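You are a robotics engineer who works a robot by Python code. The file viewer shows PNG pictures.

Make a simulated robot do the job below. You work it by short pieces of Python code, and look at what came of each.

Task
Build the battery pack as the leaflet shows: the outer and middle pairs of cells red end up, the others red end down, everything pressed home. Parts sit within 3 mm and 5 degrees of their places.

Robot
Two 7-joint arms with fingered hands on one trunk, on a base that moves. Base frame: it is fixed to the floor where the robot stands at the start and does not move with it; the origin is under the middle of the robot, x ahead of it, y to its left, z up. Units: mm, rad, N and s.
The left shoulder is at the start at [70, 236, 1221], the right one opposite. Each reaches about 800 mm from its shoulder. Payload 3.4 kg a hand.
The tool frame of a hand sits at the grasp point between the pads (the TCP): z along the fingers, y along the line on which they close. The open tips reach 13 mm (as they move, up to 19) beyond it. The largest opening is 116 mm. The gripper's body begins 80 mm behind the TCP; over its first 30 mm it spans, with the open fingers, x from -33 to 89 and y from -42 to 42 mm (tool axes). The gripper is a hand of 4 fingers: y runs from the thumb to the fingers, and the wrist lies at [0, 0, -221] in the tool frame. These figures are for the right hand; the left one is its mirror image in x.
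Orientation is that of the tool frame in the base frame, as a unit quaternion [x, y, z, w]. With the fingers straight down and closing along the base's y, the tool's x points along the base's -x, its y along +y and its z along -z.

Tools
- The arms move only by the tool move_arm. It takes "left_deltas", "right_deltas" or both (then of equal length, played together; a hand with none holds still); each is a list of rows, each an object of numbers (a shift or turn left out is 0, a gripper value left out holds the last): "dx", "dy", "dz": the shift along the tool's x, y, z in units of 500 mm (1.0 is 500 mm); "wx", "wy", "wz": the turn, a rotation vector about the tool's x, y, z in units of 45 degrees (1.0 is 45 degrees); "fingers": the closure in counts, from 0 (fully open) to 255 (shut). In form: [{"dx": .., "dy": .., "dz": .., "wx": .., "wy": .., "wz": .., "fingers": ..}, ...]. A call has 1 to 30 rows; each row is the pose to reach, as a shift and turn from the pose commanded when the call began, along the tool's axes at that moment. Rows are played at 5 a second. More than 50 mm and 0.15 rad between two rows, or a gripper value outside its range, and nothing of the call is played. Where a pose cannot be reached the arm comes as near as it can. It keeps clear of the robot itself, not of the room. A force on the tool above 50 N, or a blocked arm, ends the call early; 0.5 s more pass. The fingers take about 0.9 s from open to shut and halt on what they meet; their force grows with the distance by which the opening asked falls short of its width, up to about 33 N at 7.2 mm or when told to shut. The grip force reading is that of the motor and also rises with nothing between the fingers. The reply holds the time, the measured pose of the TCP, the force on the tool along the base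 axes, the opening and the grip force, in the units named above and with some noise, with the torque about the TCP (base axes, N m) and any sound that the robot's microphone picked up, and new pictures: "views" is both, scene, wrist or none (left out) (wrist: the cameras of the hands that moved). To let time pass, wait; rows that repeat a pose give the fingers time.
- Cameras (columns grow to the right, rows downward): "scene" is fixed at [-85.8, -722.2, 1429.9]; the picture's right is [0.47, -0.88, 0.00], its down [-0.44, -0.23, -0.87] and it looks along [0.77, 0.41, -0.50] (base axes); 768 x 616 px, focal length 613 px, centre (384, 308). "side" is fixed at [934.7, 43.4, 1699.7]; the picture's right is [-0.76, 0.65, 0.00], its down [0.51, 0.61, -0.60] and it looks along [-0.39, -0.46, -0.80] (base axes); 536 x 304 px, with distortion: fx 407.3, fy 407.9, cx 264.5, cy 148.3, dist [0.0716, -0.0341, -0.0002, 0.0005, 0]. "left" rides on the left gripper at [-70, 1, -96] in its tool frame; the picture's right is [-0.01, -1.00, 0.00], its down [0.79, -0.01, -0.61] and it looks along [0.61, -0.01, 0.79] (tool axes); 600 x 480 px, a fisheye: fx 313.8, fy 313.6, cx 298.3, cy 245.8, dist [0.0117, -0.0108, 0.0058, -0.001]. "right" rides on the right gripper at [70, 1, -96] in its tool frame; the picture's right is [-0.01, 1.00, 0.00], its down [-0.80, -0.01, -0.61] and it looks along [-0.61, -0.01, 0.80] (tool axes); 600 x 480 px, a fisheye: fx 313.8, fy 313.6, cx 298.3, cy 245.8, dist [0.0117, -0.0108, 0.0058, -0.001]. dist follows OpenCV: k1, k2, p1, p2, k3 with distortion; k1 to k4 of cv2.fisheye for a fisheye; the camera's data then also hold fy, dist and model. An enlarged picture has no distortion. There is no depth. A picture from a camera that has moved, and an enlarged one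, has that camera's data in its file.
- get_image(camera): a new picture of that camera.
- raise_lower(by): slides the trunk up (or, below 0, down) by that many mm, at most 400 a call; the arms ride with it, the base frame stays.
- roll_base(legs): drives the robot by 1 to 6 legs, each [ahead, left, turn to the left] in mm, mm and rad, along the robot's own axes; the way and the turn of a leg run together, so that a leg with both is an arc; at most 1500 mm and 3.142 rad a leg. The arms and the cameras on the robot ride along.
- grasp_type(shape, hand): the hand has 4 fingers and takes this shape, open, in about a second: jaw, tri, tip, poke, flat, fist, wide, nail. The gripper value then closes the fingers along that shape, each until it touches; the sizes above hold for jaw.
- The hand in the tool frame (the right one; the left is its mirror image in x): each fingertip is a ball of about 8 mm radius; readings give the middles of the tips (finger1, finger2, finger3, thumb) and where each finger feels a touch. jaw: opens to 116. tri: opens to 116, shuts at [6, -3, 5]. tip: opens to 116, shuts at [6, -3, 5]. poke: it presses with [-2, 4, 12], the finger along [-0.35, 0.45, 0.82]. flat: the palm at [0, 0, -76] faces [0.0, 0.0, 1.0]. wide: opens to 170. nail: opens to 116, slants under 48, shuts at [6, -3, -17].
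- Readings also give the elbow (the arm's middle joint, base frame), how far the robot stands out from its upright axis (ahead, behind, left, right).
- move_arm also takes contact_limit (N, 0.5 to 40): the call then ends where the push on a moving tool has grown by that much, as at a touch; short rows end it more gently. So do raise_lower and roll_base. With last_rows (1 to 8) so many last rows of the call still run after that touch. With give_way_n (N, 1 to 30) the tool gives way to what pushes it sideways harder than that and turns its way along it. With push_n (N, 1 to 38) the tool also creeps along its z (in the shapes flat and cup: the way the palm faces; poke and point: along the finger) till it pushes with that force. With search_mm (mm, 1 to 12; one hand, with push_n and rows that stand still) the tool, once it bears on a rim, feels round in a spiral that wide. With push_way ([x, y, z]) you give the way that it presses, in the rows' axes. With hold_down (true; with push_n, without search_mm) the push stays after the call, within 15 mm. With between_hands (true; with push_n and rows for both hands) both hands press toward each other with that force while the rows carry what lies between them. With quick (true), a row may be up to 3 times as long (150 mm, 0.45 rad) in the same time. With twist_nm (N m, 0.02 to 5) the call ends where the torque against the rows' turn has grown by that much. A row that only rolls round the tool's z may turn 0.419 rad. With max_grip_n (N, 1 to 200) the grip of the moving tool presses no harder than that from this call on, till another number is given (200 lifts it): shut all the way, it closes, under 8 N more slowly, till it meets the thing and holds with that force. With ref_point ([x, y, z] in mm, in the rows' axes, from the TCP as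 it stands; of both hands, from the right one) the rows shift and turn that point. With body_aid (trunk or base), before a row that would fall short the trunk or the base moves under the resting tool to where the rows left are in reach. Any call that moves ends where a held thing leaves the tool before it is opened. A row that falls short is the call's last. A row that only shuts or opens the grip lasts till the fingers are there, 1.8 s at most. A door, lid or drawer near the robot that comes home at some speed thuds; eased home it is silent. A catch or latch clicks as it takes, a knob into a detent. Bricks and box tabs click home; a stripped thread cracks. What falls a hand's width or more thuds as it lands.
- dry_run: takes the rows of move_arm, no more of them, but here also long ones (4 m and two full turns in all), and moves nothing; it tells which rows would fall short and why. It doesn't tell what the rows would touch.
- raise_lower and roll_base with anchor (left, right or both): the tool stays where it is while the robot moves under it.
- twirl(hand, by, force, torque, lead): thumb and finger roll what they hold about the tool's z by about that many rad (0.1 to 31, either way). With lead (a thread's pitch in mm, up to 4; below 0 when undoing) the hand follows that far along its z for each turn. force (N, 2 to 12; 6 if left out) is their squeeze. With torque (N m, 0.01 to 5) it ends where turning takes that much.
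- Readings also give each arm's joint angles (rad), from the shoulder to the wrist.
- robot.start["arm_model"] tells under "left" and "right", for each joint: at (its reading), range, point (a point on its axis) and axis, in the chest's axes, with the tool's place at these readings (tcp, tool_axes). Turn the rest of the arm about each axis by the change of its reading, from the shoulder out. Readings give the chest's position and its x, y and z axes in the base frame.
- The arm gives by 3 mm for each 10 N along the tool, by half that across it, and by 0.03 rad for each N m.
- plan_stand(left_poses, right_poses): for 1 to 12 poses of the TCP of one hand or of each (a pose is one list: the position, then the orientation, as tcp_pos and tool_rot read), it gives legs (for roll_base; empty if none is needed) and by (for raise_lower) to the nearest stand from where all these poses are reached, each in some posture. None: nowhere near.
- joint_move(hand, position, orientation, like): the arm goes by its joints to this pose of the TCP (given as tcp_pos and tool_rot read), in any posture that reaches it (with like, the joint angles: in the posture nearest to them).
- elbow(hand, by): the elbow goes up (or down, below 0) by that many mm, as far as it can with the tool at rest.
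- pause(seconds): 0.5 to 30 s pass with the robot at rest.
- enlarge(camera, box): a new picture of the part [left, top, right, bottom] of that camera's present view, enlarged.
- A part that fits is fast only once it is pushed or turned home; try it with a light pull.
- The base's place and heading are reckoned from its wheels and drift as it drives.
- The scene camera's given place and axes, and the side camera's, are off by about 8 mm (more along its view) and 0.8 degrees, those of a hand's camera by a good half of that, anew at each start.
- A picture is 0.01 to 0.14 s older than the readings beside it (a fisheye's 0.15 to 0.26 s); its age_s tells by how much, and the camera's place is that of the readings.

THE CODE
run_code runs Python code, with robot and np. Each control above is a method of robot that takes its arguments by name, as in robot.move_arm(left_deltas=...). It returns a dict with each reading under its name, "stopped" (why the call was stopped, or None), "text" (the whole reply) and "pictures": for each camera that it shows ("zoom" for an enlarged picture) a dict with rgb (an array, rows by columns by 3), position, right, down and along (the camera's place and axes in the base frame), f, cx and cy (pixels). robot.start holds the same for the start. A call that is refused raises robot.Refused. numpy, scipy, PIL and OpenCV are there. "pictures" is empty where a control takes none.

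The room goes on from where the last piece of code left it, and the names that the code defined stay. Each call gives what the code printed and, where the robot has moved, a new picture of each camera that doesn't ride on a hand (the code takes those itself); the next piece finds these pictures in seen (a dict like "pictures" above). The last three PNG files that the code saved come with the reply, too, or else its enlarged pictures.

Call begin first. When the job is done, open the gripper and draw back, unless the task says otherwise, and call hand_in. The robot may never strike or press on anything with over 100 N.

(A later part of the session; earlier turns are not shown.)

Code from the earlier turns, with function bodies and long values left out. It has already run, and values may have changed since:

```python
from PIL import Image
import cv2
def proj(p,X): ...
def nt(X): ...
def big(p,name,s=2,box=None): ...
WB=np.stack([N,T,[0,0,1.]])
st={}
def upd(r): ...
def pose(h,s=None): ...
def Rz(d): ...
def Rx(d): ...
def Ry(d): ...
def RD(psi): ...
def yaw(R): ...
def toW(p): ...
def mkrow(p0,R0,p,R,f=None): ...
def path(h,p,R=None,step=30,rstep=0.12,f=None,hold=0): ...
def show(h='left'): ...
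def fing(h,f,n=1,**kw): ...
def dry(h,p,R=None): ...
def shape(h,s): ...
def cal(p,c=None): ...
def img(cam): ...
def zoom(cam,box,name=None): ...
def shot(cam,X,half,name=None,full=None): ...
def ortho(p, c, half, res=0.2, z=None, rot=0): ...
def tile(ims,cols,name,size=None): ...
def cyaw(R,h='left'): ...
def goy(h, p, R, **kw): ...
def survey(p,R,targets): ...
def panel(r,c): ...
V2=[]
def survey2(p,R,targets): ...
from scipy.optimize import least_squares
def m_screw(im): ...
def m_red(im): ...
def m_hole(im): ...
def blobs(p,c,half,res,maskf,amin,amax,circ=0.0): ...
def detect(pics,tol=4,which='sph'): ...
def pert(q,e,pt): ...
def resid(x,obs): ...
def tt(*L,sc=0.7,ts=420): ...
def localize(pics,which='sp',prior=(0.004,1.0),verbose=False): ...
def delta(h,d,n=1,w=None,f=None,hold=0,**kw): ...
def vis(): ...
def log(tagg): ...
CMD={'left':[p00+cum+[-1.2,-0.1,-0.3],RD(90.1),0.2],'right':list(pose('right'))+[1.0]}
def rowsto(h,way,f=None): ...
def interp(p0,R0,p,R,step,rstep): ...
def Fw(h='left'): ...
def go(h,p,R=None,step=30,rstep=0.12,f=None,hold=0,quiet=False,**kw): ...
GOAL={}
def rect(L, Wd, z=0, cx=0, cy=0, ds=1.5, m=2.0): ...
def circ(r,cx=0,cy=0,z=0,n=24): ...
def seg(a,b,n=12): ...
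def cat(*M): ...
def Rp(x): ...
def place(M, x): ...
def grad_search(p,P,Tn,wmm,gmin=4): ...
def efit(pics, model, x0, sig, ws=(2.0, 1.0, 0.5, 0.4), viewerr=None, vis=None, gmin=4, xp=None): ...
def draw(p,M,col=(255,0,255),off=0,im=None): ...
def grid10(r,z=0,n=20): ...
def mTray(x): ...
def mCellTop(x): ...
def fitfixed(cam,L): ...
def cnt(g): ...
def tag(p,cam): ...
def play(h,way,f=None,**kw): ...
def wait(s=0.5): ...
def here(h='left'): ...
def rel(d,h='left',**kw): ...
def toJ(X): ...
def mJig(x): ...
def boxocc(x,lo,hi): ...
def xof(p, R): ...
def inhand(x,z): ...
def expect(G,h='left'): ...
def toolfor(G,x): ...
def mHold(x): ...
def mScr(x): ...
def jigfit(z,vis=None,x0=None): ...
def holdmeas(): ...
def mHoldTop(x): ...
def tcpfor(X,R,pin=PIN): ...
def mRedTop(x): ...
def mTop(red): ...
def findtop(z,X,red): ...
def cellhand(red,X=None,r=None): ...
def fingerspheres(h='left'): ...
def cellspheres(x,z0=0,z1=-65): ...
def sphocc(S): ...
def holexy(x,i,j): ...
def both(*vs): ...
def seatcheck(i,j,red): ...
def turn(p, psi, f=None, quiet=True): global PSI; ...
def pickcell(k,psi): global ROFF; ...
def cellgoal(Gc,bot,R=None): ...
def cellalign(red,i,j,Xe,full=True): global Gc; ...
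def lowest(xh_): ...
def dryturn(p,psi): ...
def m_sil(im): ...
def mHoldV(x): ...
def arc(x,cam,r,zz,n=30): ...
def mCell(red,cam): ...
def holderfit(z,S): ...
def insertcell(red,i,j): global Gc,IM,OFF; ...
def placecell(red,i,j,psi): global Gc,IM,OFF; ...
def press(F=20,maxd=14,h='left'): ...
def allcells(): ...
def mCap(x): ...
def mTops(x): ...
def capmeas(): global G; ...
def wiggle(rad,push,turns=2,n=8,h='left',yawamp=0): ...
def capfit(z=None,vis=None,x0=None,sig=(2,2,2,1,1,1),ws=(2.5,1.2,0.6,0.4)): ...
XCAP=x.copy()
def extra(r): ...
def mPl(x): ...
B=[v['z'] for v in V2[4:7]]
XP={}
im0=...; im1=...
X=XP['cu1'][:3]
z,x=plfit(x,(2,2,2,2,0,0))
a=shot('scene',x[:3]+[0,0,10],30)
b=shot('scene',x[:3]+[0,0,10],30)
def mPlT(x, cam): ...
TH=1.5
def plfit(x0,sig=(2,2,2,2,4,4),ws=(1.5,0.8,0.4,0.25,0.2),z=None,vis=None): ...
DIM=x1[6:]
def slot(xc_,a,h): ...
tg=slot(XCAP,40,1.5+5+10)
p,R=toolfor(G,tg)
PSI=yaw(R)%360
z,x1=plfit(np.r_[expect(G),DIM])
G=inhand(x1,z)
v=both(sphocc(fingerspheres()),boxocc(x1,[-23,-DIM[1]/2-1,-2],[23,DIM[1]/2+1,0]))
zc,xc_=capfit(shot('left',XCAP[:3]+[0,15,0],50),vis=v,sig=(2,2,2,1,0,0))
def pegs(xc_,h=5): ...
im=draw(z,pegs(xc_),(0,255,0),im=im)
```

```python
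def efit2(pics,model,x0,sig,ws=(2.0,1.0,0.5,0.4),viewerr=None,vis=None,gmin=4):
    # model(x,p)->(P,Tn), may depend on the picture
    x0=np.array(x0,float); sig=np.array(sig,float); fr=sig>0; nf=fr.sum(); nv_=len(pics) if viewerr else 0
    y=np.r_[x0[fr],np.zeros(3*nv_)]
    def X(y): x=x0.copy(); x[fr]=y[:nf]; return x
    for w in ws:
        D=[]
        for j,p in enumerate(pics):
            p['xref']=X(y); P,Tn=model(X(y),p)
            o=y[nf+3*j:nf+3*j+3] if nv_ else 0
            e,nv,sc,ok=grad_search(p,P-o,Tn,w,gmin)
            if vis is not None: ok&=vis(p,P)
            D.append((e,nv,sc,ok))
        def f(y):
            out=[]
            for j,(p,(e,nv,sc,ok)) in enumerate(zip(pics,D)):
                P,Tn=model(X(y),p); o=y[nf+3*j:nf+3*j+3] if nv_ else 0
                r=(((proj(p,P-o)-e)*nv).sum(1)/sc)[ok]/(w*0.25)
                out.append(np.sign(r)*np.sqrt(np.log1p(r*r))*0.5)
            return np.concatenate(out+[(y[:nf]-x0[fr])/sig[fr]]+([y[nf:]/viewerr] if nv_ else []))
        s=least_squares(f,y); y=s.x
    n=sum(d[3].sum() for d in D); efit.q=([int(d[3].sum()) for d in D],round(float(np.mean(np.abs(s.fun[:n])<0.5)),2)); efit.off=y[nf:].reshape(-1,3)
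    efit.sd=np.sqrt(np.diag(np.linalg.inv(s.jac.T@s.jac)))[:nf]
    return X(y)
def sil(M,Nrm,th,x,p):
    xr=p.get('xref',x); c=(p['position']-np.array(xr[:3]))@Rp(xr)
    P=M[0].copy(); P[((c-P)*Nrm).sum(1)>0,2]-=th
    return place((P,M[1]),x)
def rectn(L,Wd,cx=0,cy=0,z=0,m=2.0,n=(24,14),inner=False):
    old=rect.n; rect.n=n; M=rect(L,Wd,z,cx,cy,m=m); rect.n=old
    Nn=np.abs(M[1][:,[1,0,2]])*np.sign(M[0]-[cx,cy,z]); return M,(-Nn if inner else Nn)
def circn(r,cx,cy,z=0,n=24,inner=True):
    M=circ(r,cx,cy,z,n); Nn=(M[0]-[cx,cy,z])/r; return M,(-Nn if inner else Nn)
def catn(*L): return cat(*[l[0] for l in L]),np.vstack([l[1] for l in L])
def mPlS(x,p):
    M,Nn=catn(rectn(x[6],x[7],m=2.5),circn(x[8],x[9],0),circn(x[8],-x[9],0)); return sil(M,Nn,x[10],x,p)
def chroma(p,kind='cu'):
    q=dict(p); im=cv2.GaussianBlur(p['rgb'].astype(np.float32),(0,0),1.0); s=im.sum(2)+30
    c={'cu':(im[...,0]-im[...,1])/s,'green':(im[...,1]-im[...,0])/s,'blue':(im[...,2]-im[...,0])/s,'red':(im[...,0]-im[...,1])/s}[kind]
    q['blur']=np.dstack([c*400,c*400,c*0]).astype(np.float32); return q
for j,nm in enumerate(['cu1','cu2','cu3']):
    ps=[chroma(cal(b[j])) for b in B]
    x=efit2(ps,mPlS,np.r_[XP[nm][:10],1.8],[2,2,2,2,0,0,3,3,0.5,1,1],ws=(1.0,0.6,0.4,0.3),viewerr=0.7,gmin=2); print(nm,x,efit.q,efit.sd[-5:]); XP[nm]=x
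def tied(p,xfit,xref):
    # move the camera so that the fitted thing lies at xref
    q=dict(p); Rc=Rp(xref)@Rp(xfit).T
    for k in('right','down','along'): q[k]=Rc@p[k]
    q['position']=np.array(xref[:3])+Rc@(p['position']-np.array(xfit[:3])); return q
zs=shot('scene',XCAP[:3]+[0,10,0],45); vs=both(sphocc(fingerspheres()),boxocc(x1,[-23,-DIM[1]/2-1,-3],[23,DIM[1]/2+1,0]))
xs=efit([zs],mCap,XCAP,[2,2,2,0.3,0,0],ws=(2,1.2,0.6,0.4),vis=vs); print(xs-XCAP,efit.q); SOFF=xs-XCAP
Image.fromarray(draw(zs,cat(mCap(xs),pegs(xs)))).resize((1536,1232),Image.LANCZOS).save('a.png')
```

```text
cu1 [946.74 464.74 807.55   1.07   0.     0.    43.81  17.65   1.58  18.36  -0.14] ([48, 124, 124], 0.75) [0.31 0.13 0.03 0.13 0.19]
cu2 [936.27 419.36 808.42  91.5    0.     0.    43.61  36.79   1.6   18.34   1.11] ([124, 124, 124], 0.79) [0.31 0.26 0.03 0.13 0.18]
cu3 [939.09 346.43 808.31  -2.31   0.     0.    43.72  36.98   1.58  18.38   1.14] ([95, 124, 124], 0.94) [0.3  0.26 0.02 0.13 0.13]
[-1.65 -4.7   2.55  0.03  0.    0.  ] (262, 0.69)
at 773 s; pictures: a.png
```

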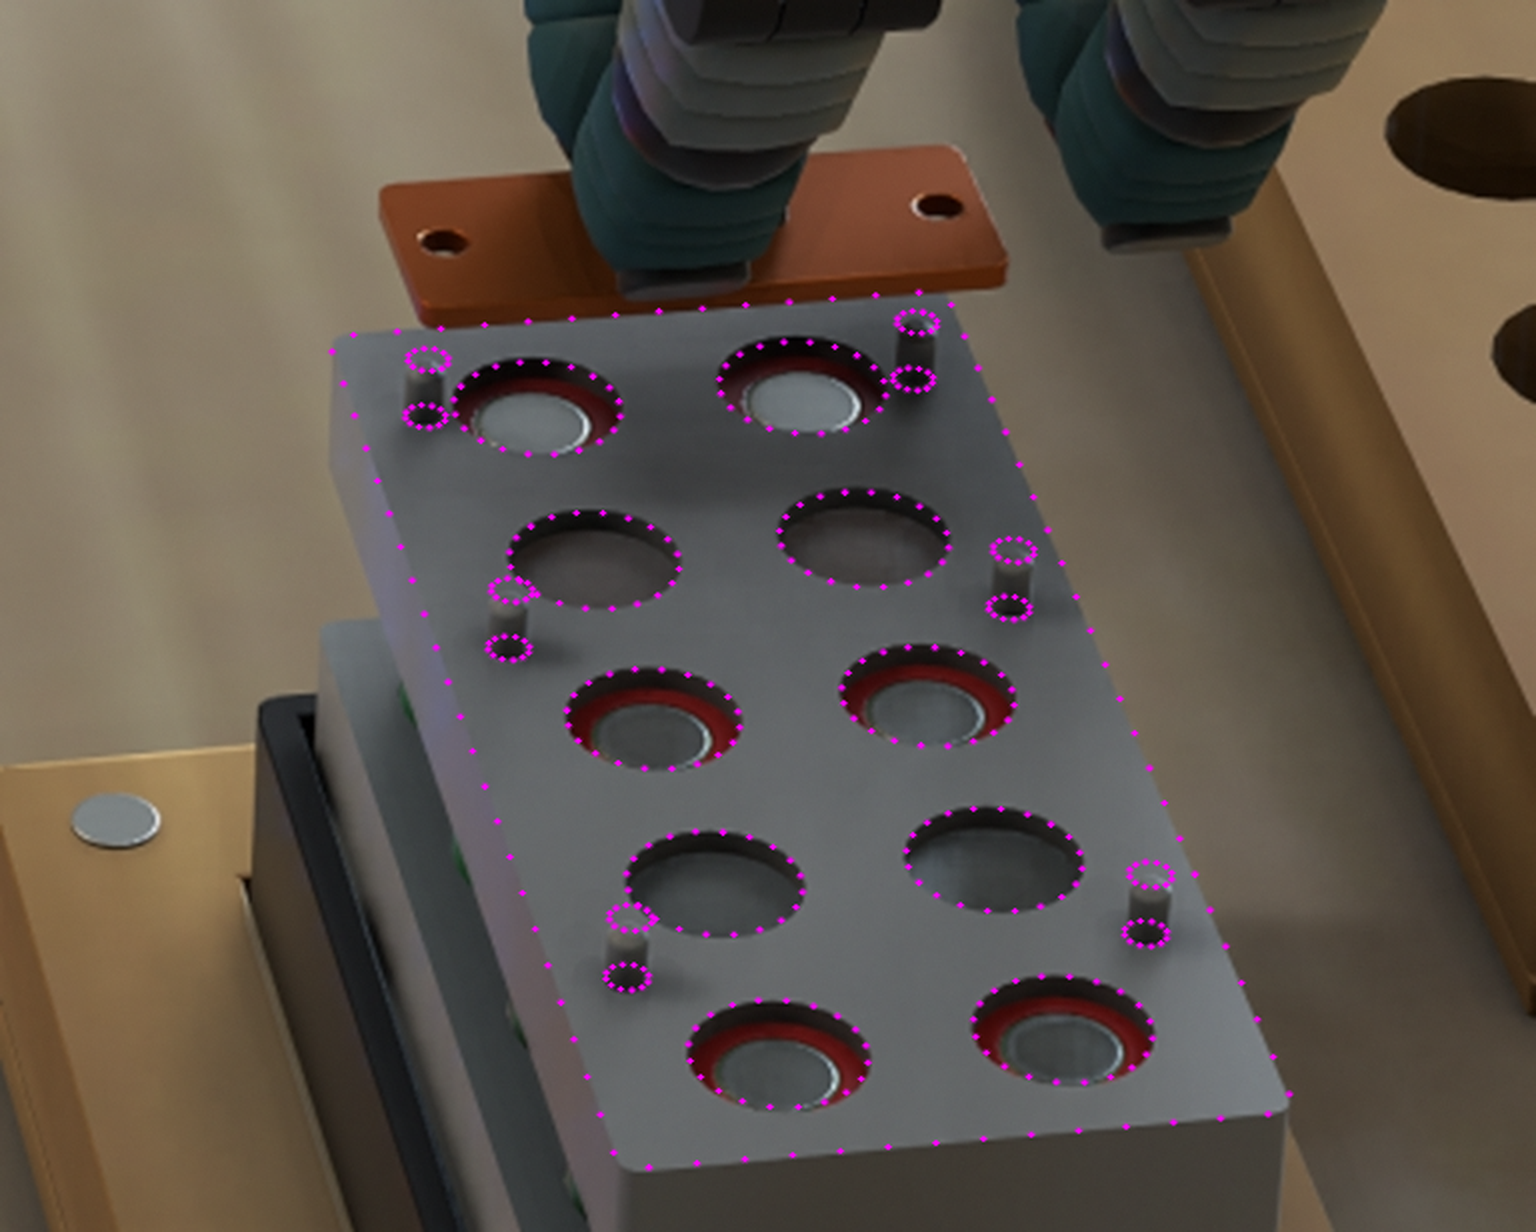

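```python
DIMS={'cu1':[43.6,17.4,1.62,18.38,1.8],'cu2':[43.6,36.8,1.62,18.38,1.8],'cu3':[43.6,36.8,1.62,18.38,1.8]}
OCC=[]   # boxes of things already on the cap
def packviews(X,half_h,half_s,extraocc,near=32):
    # hand and scene pictures, tied to the cap's reference pose
    v=both(sphocc(fingerspheres()),*OCC,*extraocc); f=img('left')
    zc=shot('left',0.5*(XCAP[:3]+X),62,full=f); _,xc_=capfit(zc,vis=v,sig=(2,2,2,1,0,0),x0=XCAP+np.r_[HOFF,0,0,0]); qh=efit.q
    zh=shot('left',X,half_h,full=f)
    zs=shot('scene',X,half_s); vs=both(v,lambda p,P: np.linalg.norm((P-X)[:,:2],axis=1)<near+12)
    xs=efit([zs],mCap,XCAP+SOFF,[1,1,1,0,0,0],ws=(1.2,0.6,0.4),vis=vs); qs=efit.q
    return tied(zh,xc_,XCAP),tied(zs,xs,XCAP),xc_,(qh,qs)
HOFF=np.zeros(3)
def platemeas(nm,a):
    global G,HOFF
    D=DIMS[nm]; xe=np.r_[expect(G),D]; xe[:3]-=HOFF
    zh,zs,xc_,q=packviews(xe[:3],29,30,[boxocc(xe,[-23.5,-D[1]/2-1.5,-3.5],[23.5,D[1]/2+1.5,1])])
    HOFF=xc_[:3]-XCAP[:3]; xe=np.r_[expect(G),D]; xe[:3]-=HOFF
    S=[(c-HOFF,r) for c,r in fingerspheres()]
    x=efit2([chroma(zh),chroma(zs)],mPlS,xe,[1.5,1.5,1.5,2,3,3,0,0,0,0,0],ws=(1.5,0.8,0.45,0.3),vis=sphocc(S),gmin=2)
    xw=x.copy(); xw[:3]+=HOFF; G=(CMD['left'][1].T@(xw[:3]-here()),CMD['left'][1].T@Rp(xw))
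    tg=slot(XCAP,a,D[4]); e=tg[:3]-x[:3]; dy=(tg[3]-x[3]+90)%180-90
    print('err',e,'dyaw %.2f'%dy,'tilt',x[4:6],efit.q,q)
    ims=[draw(p,pegs(XCAP),(0,255,0),im=draw(p,mPlS(x,p))) for p in(zh,zs)]
    return x,e,dy,ims
x,e,dy,ims=platemeas('cu1',40)
x,e,dy,ims=platemeas('cu1',40)
tile(ims,2,'a.png',1.3)
```

```text
err [ -0.9    0.37 -13.5 ] dyaw 0.40 tilt [-0.2  -0.14] ([79, 94], 0.6) ((154, 0.77), (95, 0.84))
err [ -0.89   0.41 -13.46] dyaw 0.42 tilt [-0.91 -0.08] ([74, 100], 0.66) ((161, 0.79), (94, 0.86))
at 773 s; pictures: a.png
```

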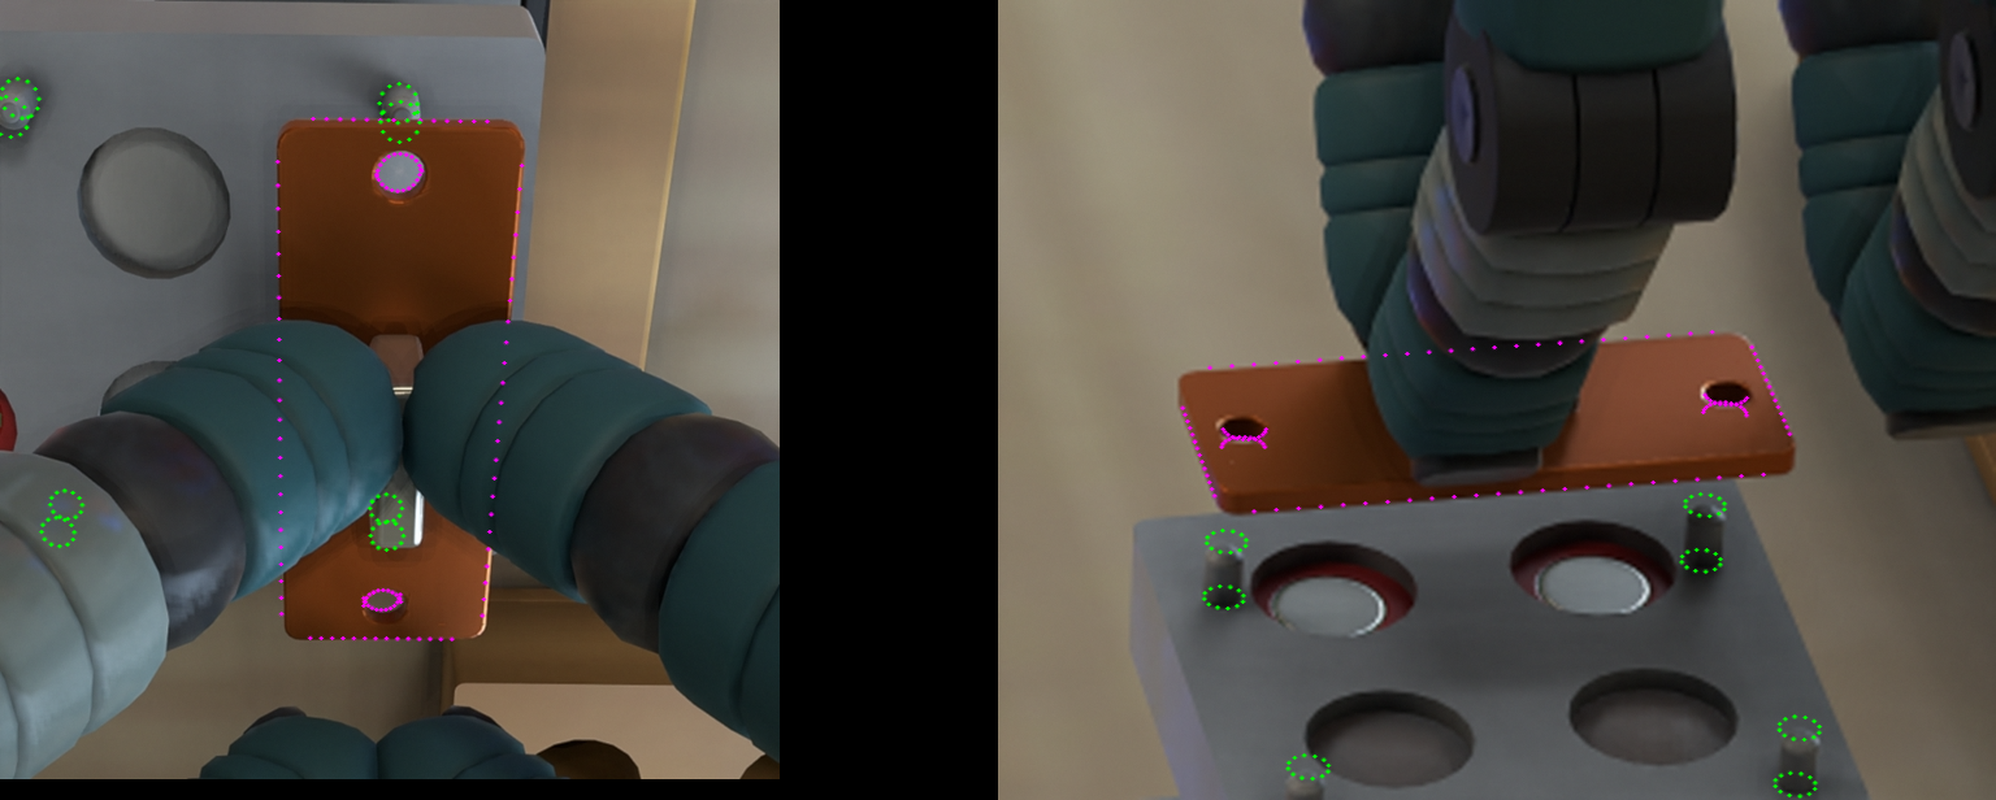

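```python
def mPlS(x,p):
    if p['cam']=='scene':
        M,Nn=catn(rectn(x[6],x[7],m=2.5)); return cat(sil(M,Nn,x[10],x,p),place(cat(circ(1.7,x[9],0),circ(1.7,-x[9],0)),x))
    M,Nn=catn(rectn(x[6],x[7],m=2.5),circn(x[8],x[9],0),circn(x[8],-x[9],0)); return sil(M,Nn,x[10],x,p)
def nudge(d,dy=0,X=None,**kw):
    # shift by d and turn by dy (deg) about the point X
    p,R=CMD['left'][:2]; Q=Rz(dy); X=p if X is None else np.array(X)
    return go('left',X+Q@(p-X)+np.array(d),Q@R,quiet=True,**kw)
nudge([e[0],e[1],e[2]+9.5],dy,x[:3]+HOFF,step=3); wait(); x,e,dy,ims=platemeas('cu1',40)
nudge([0.9*e[0],0.9*e[1],e[2]+6.2],0,step=2); wait(); x,e,dy,ims=platemeas('cu1',40)
tile(ims,2,'a.png',1.3)
```

```text
err [-1.12  0.14 -9.58] dyaw 0.39 tilt [-1.93 -0.22] ([80, 106], 0.67) ((161, 0.8), (88, 0.88))
err [ 0.22  0.04 -6.54] dyaw 0.58 tilt [-1.84 -0.47] ([84, 107], 0.65) ((154, 0.79), (86, 0.85))
at 776 s; pictures: scene, side, a.png
```

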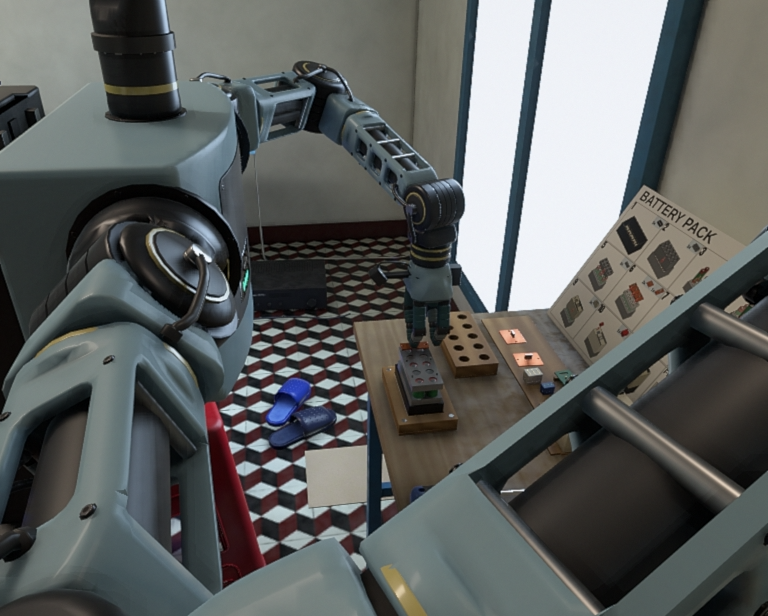

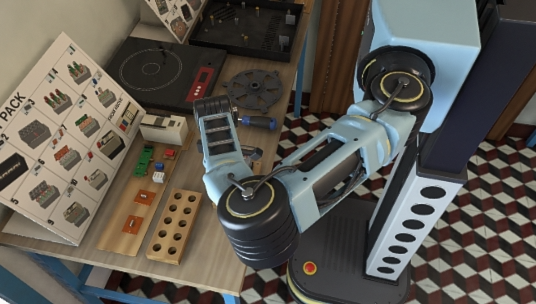

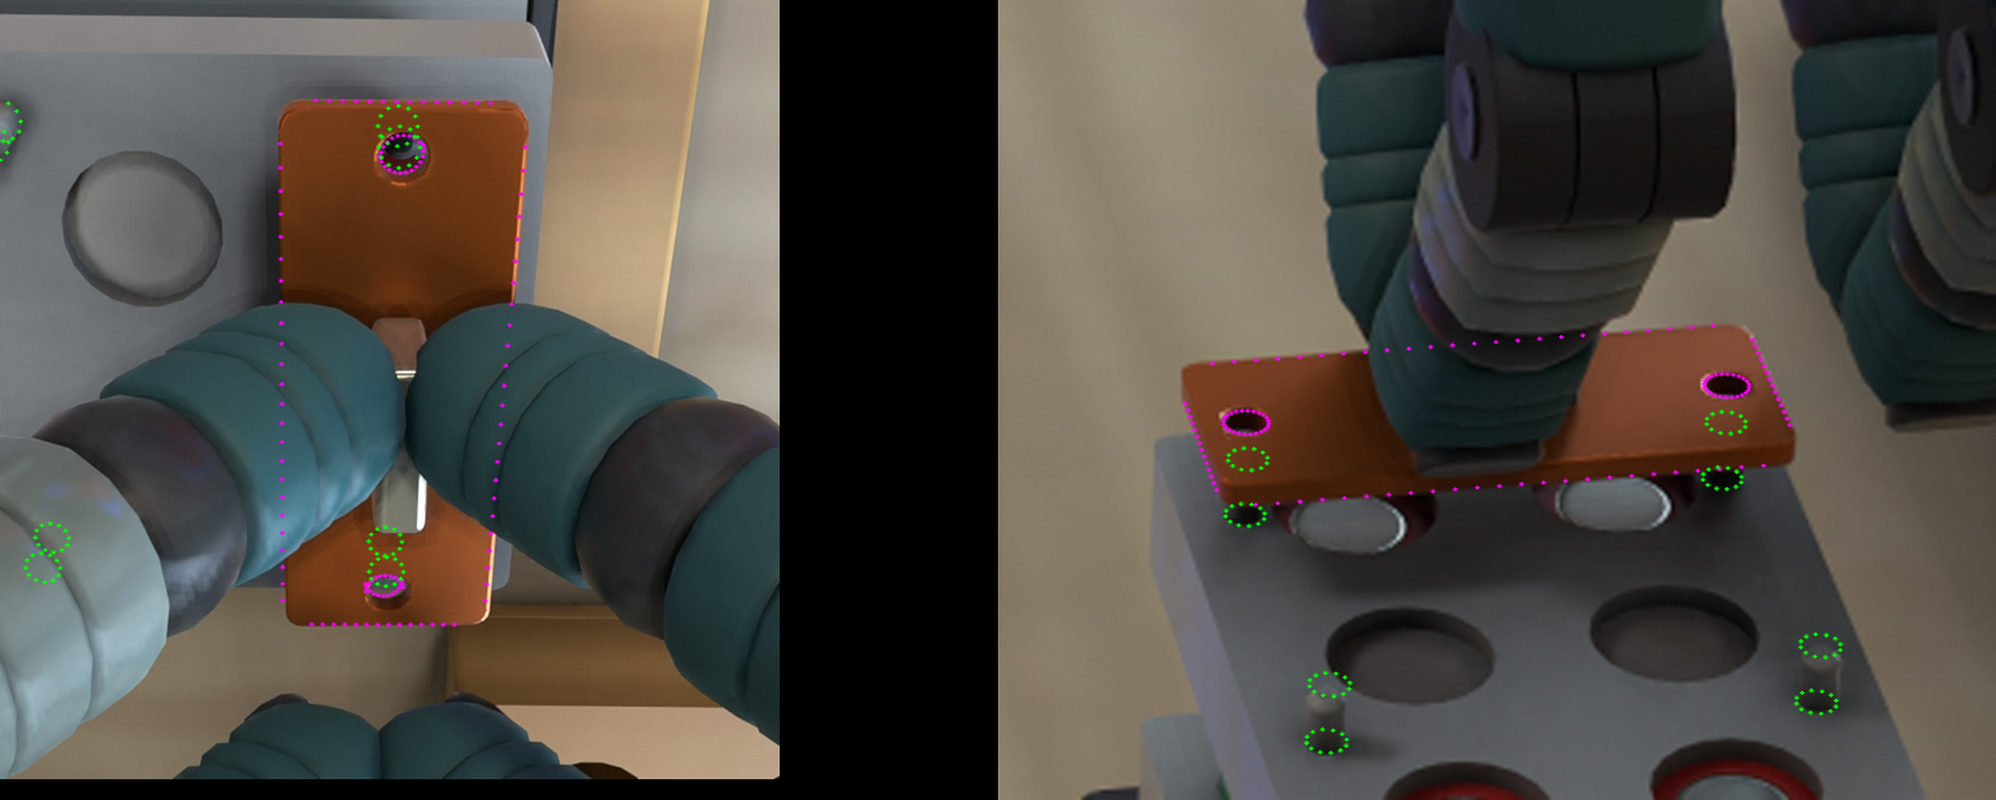

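```python
nudge([0.1,0,-3.5],0,step=1.2,hold=2); print(WB@np.array(st['left_mean force'])); x,e,dy,ims=platemeas('cu1',40)
tile([shot('left',x[:3],27),shot('scene',x[:3],27)],2,'a.png',1.3)
```

```text
[-0.24 -0.3  -0.2 ]
err [ 0.14 -0.16 -3.2 ] dyaw 0.68 tilt [-1.59 -0.47] ([79, 107], 0.73) ((147, 0.77), (75, 0.87))
at 777 s; pictures: scene, side, a.png
```

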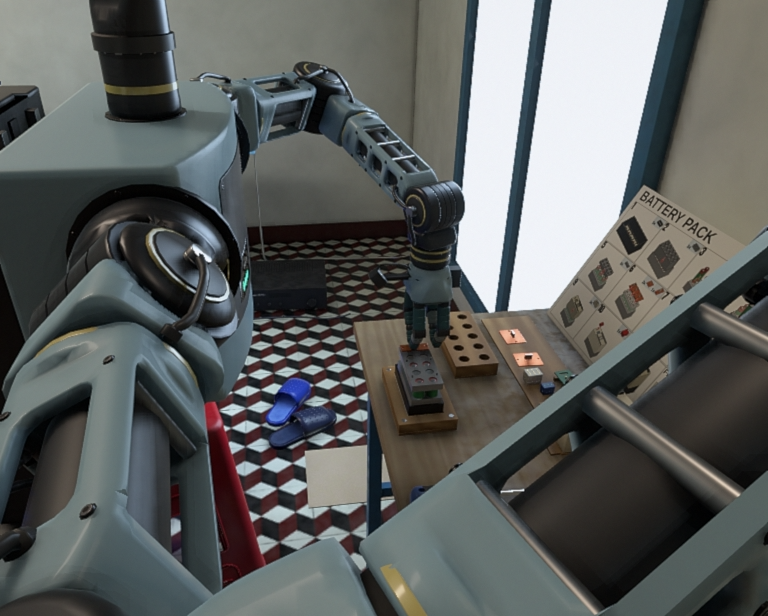

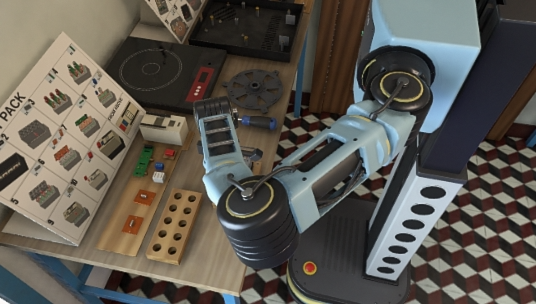

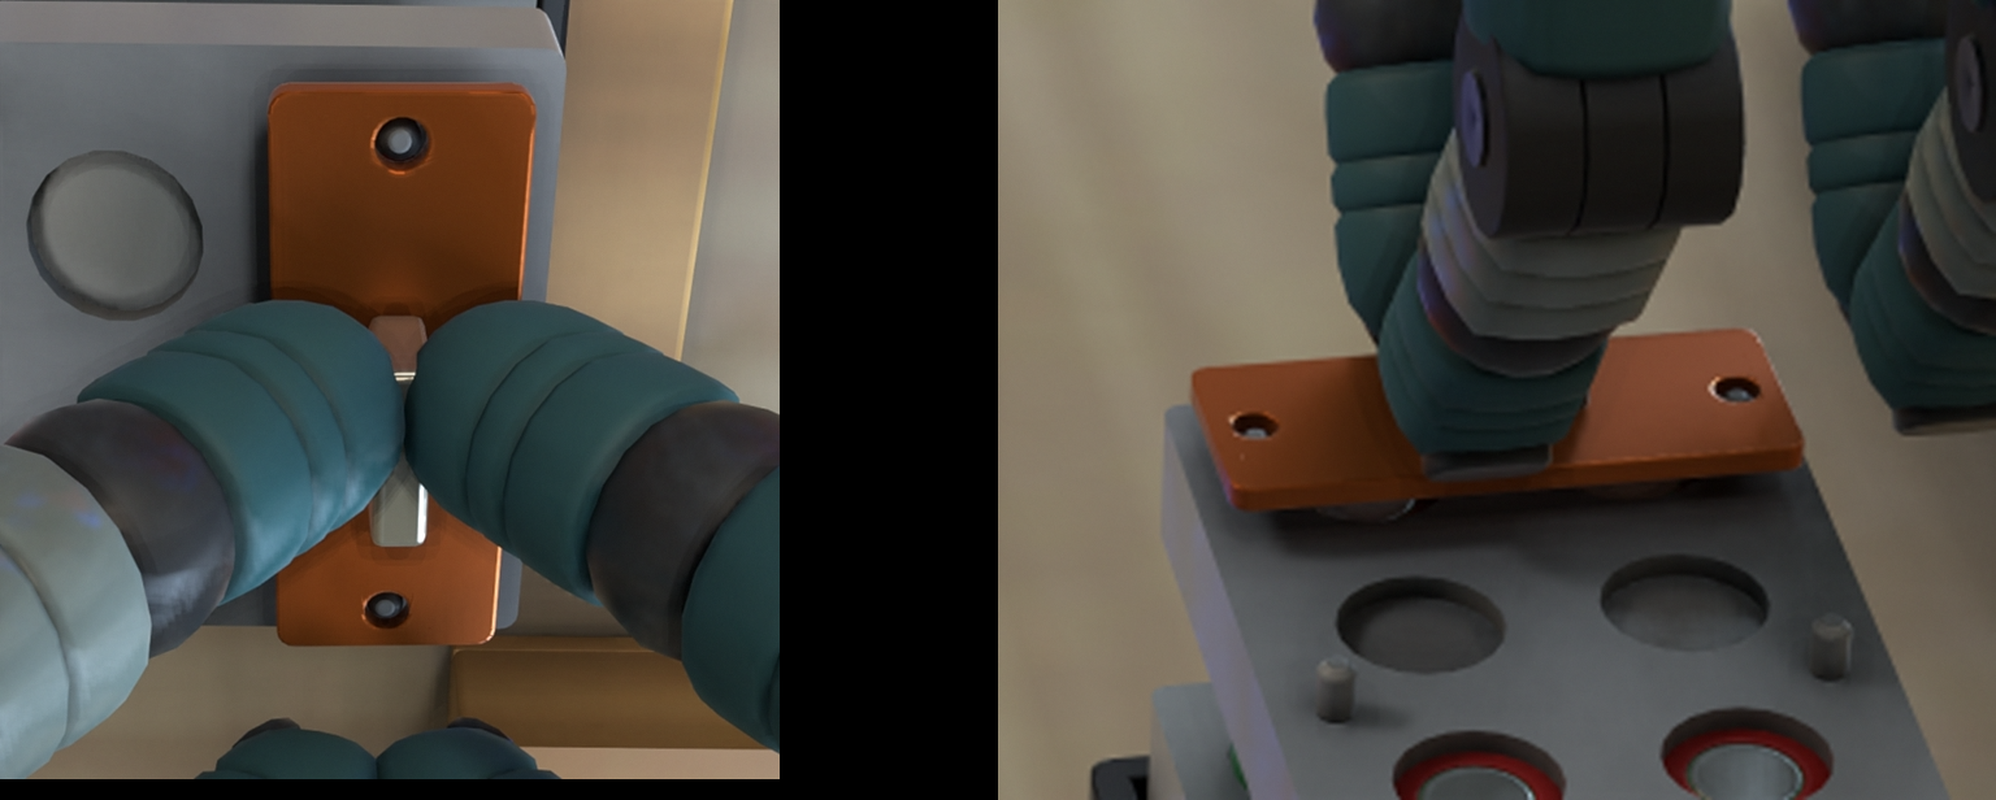

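```python
r=rel([0,0,-5.5],step=1,contact_limit=3); x,e,dy,ims=platemeas('cu1',40)
fing('left',cnt(13)); rel([0,0,13],step=3,quiet=True); wait()
def plcheck(nm,a):
    D=DIMS[nm]; xe=np.r_[slot(XCAP,a,D[4]),D]
    zh,zs,xc_,q=packviews(xe[:3],29,30,[boxocc(xe,[-23.5,-D[1]/2-1.5,-3.5],[23.5,D[1]/2+1.5,1])])
    S=[(c-(xc_[:3]-XCAP[:3]),r) for c,r in fingerspheres()]
    x=efit2([chroma(zh),chroma(zs)],mPlS,xe,[1.5,1.5,2,2,3,3,0,0,0,0,0],ws=(1.5,0.8,0.45,0.3),vis=sphocc(S),gmin=2)
    print(nm,'off its seat by',x[:6]-xe[:6],efit.q); return x,xc_,[zh,zs]
x,xc_,ims=plcheck('cu1',40)
fing('left',255,max_grip_n=200)
X=x[:3]+xc_[:3]-XCAP[:3]; go('left',tcpfor(X+[0,0,24],GOAL['left']),quiet=True)
press(12)
rel([0,0,6],f=cnt(14),quiet=True); wait()
x,xc_,ims2=plcheck('cu1',40); tile(ims+ims2,2,'a.png')
```

```text
>> heard: snap
   >> stopped in row 6 (left hand): the force on the tool changed by as much as was asked; the commanded pose now lies on the row's line, as far along as th
left p [735.16 297.05 891.7 ] yaw -178.7 z [-0.01 -0.01 -1.  ] F [0.33 1.26 2.  ] gap 0.3 grip 6.2 stop stopped in row 6 (left hand): the force on the tool changed by as much as was asked; the commanded pose now lies on the row's line, as far along as the tool got
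err [ 0.   -0.24 -0.04] dyaw 0.28 tilt [-0.47 -0.83] ([73, 101], 0.67) ((138, 0.74), (88, 0.84))
cu1 off its seat by [-0.04  0.18  0.15 -0.51  0.42 -1.01] ([86, 108], 0.66)
   >> stopped in row 6 (left hand): the force on the tool changed by as much as was asked; the commanded pose now lies on the row's line, as far along as th
  touch at 900.2 [(np.float64(-0.4), 3.1), (np.float64(-1.4), 5.9), (np.float64(-1.9), 10.8), (np.float64(-1.9), 13.9)]
cu1 off its seat by [-0.09  0.06  0.22 -0.6   0.37 -0.97] ([90, 112], 0.67)
at 794 s; pictures: scene, side, a.png
```

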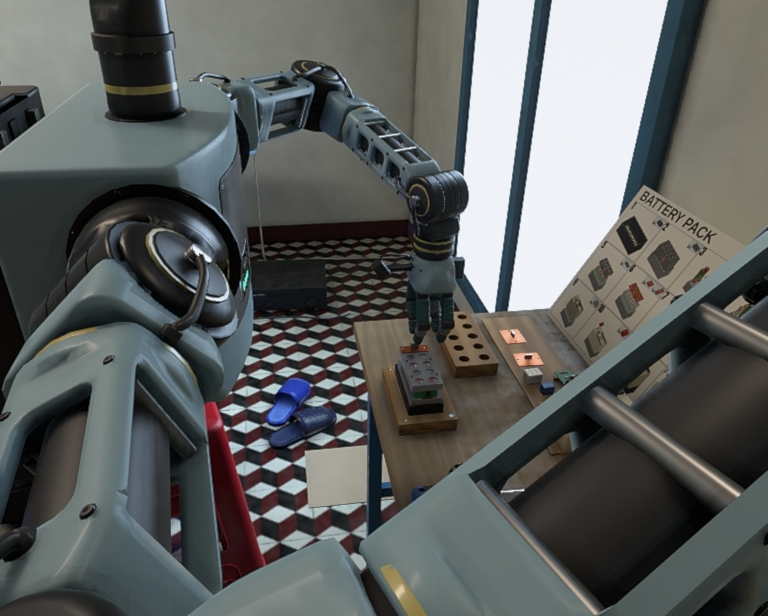

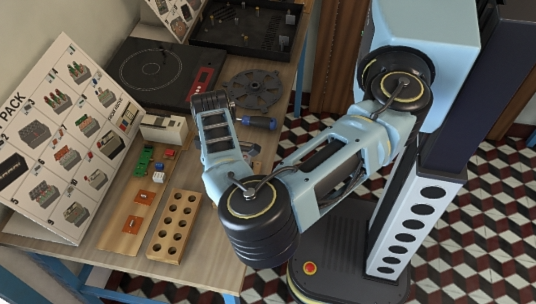

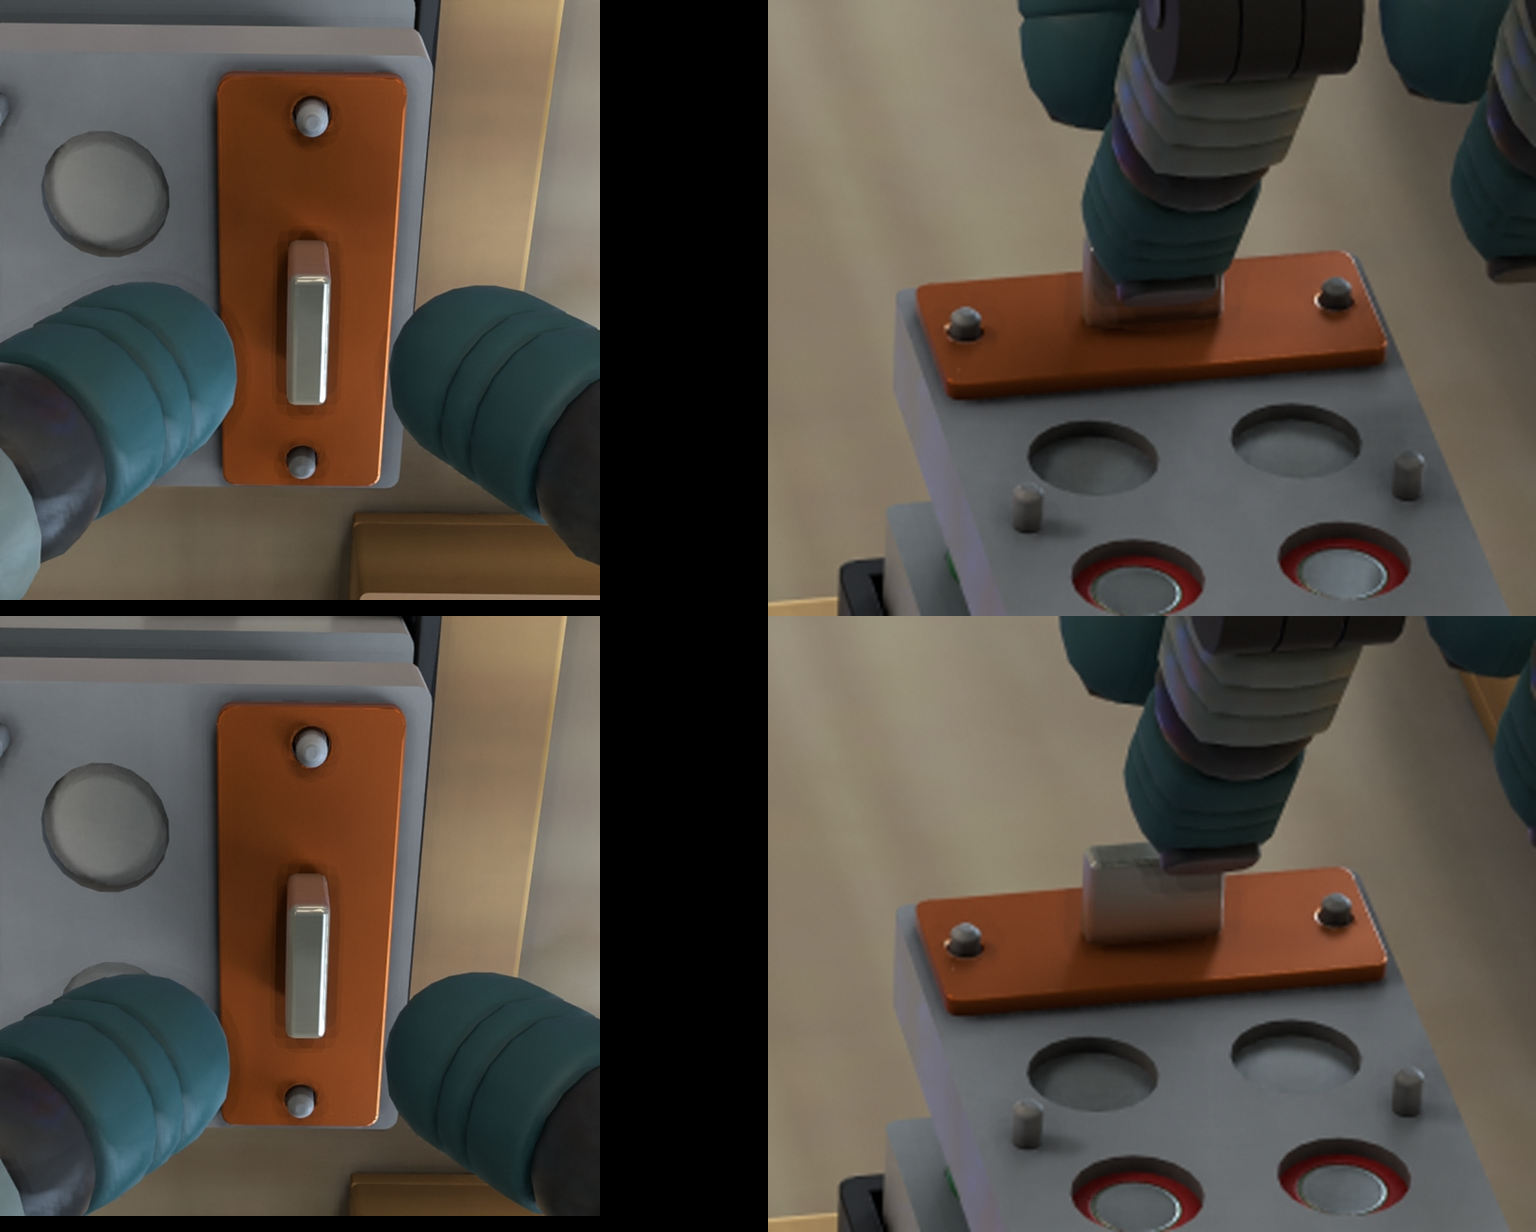

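```python
OCC.append(boxocc(slot(XCAP,40,1.8),[-23,-10,-3],[23,10,1])); OCC.append(boxocc(slot(XCAP,40,1.8),[-8.5,-3,0],[8.5,3,11]))
def plsolo(x0,sig,ws=(2.5,1.2,0.6,0.35,0.3)):
    z=shot('left',x0[:3],34); x=efit2([chroma(z)],mPlS,x0,[*sig,0,0,0,0,0],ws=ws,vis=sphocc(fingerspheres()),gmin=2); return z,x
def pickplate(nm,psi):
    global G
    x=np.r_[XP[nm][:2],807,XP[nm][3],0,0,DIMS[nm]]; R=RD(psi)
    go('left',[*here()[:2],920],quiet=True)
    turn(tcpfor(x[:3]+[0,0,105],R),psi,f=cnt(13))
    go('left',tcpfor(x[:3]+[0,0,45],R),R,step=15,quiet=True); go('left',tcpfor(x[:3]+[0,0,22],R),R,step=8,quiet=True); wait()
    z,x=plsolo(x,(2,2,1,2,0,0)); print(x[:6],efit.q); assert efit.q[1]>0.55
    go('left',tcpfor(x[:3]+[0,0,13.5],R),R,step=4,quiet=True)
    r=rel([0,0,-7],step=1,contact_limit=2.5); print(here()[2]-x[2],st.get('left_touch') if 'left_touch' in r else None); assert r['stopped']
    rel([0,0,0.4],quiet=True)
    r=fing('left',255,max_grip_n=6); r=wait(); print(st['left_fingertips'],r.get('left_touch'))
    rel([0,0,10],step=2,quiet=True); r=wait(); print(r.get('left_touch'))
    z,x1=plsolo(x+np.r_[0,0,10,np.zeros(8)],(2,2,3,3,4,4)); print(x1[:6]-x[:6],efit.q); G=inhand(x1,z)
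    return z,x1
z,x1=pickplate('cu2',91.5)
tile([draw(z,mPlS(x1,z)),shot('scene',x1[:3],35)],2,'a.png')
```

```text
[935.99 418.68 805.74  91.49   0.     0.  ] ([91], 0.85)
   >> stopped in row 7 (left hand): the force on the tool changed by as much as was asked; the commanded pose now lies on the row's line, as far along as th
left p [937.96 399.8  819.8 ] yaw 91.6 z [ 0.  0. -1.] F [ 0.85  0.61 -0.4 ] gap 13.0 grip 0.1 stop stopped in row 7 (left hand): the force on the tool changed by as much as was asked; the commanded pose now lies on the row's line, as far along as the tool got
14.058132726912163 None
[[-18.3, 10.0, 3.8], [19.6, 6.3, 4.3], [19.2, -5.6, 4.1], [-18.8, -5.9, 5.1]] [[-18.5, 3.5, 4.3], None, None, [-19.0, 0.4, 4.1]]
[[-18.5, 4.0, 4.7], None, None, [-18.8, 0.2, 4.2]]
[-2.11  0.63  9.68  0.18 -0.42  0.6 ] ([81], 0.88)
at 809 s; pictures: scene, side, a.png
```

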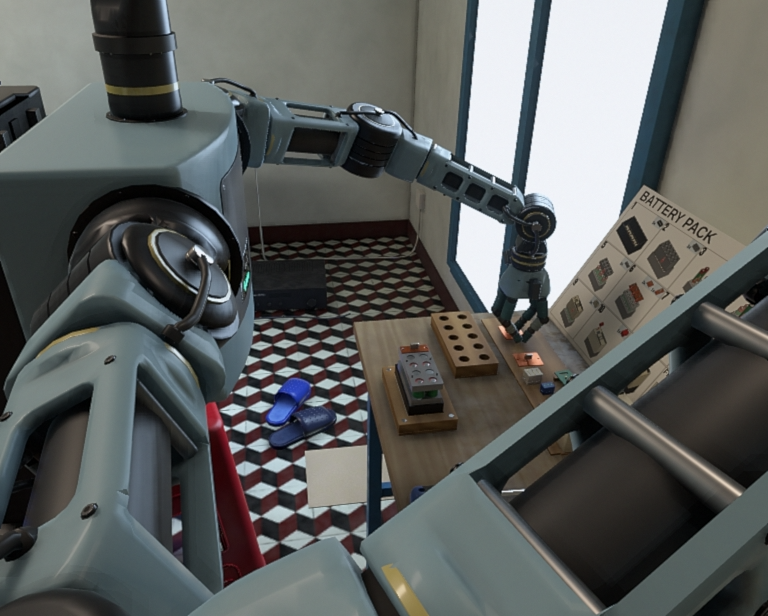

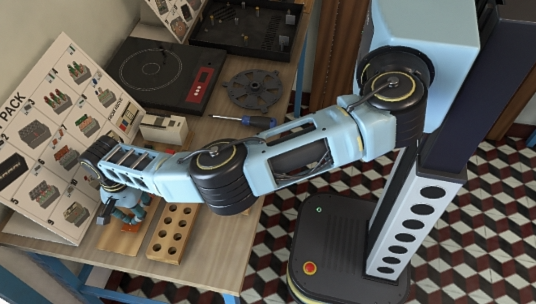

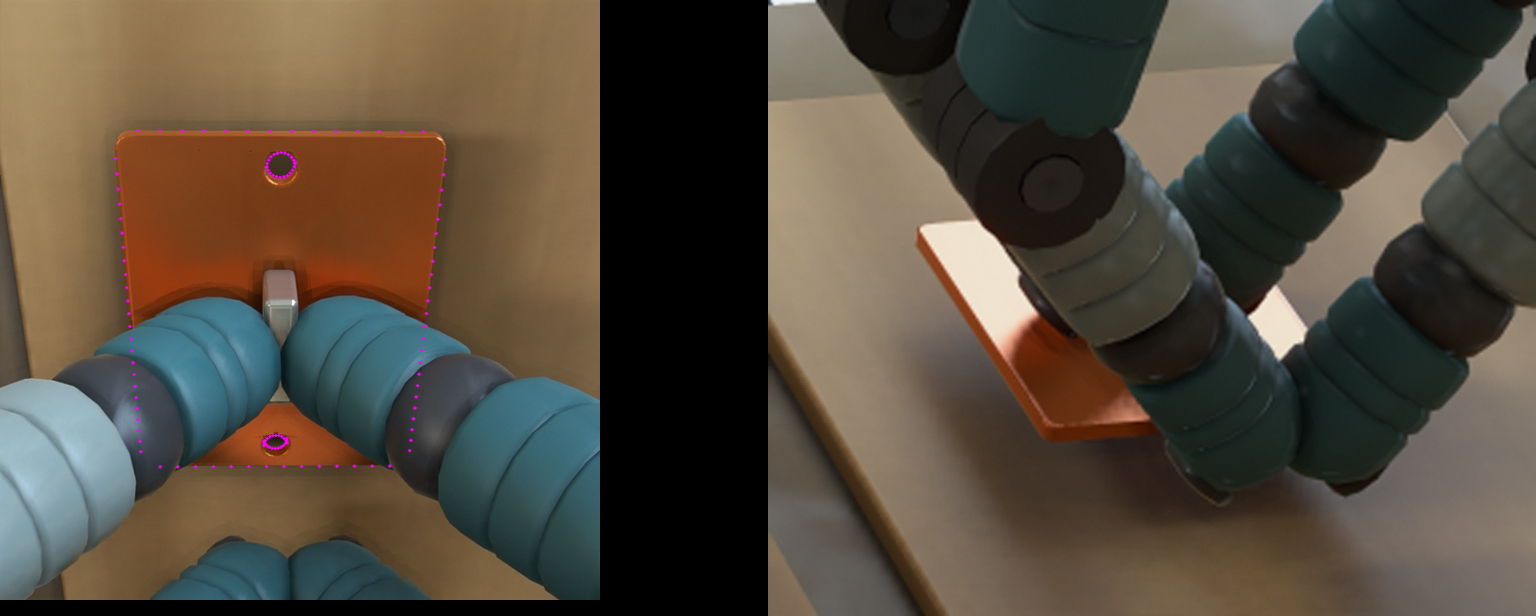

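```python
def overplate(nm,a):
    global PSI
    go('left',here()+[-20,0,30],step=8,quiet=True); go('left',[870,370,915],step=15,quiet=True)
    tg=slot(XCAP,a,1.8+16); tg[:3]+=HOFF; p,R=toolfor(G,tg)
    R=RD(yaw(R)); p=tg[:3]-R@G[0]
    go('left',p+[0,0,14],R,step=15,rstep=0.09,quiet=True); go('left',p,R,step=6,quiet=True); PSI=yaw(R)%360; wait()
    x,e,dy,ims=platemeas(nm,a); x,e,dy,ims=platemeas(nm,a)
    if abs(dy)>0.6:
        nudge([e[0],e[1],-2],dy,x[:3]+HOFF,step=3); wait(); x,e,dy,ims=platemeas(nm,a)
    nudge([e[0],e[1],e[2]+9.5],0,step=3); wait(); x,e,dy,ims=platemeas(nm,a)
    nudge([0.9*e[0],0.9*e[1],e[2]+6.2],0,step=2); wait(); x,e,dy,ims=platemeas(nm,a)
    return x,e,dy,ims
x,e,dy,ims=overplate('cu2',10); tile(ims,2,'a.png',1.3)
```

```text
err [  0.31  -0.58 -12.75] dyaw -0.35 tilt [-1.67  0.31] ([68, 78], 0.55) ((104, 0.81), (62, 0.87))
err [  0.47  -0.37 -12.67] dyaw -0.54 tilt [3.53 0.29] ([67, 95], 0.57) ((104, 0.74), (76, 0.92))
err [  0.32  -0.1  -10.08] dyaw -0.69 tilt [3.55 0.52] ([69, 90], 0.52) ((99, 0.78), (65, 0.89))
err [ 0.13 -0.7  -7.19] dyaw -0.08 tilt [2.28 0.79] ([77, 85], 0.46) ((91, 0.82), (62, 0.9))
at 820 s; pictures: scene, side, a.png
```

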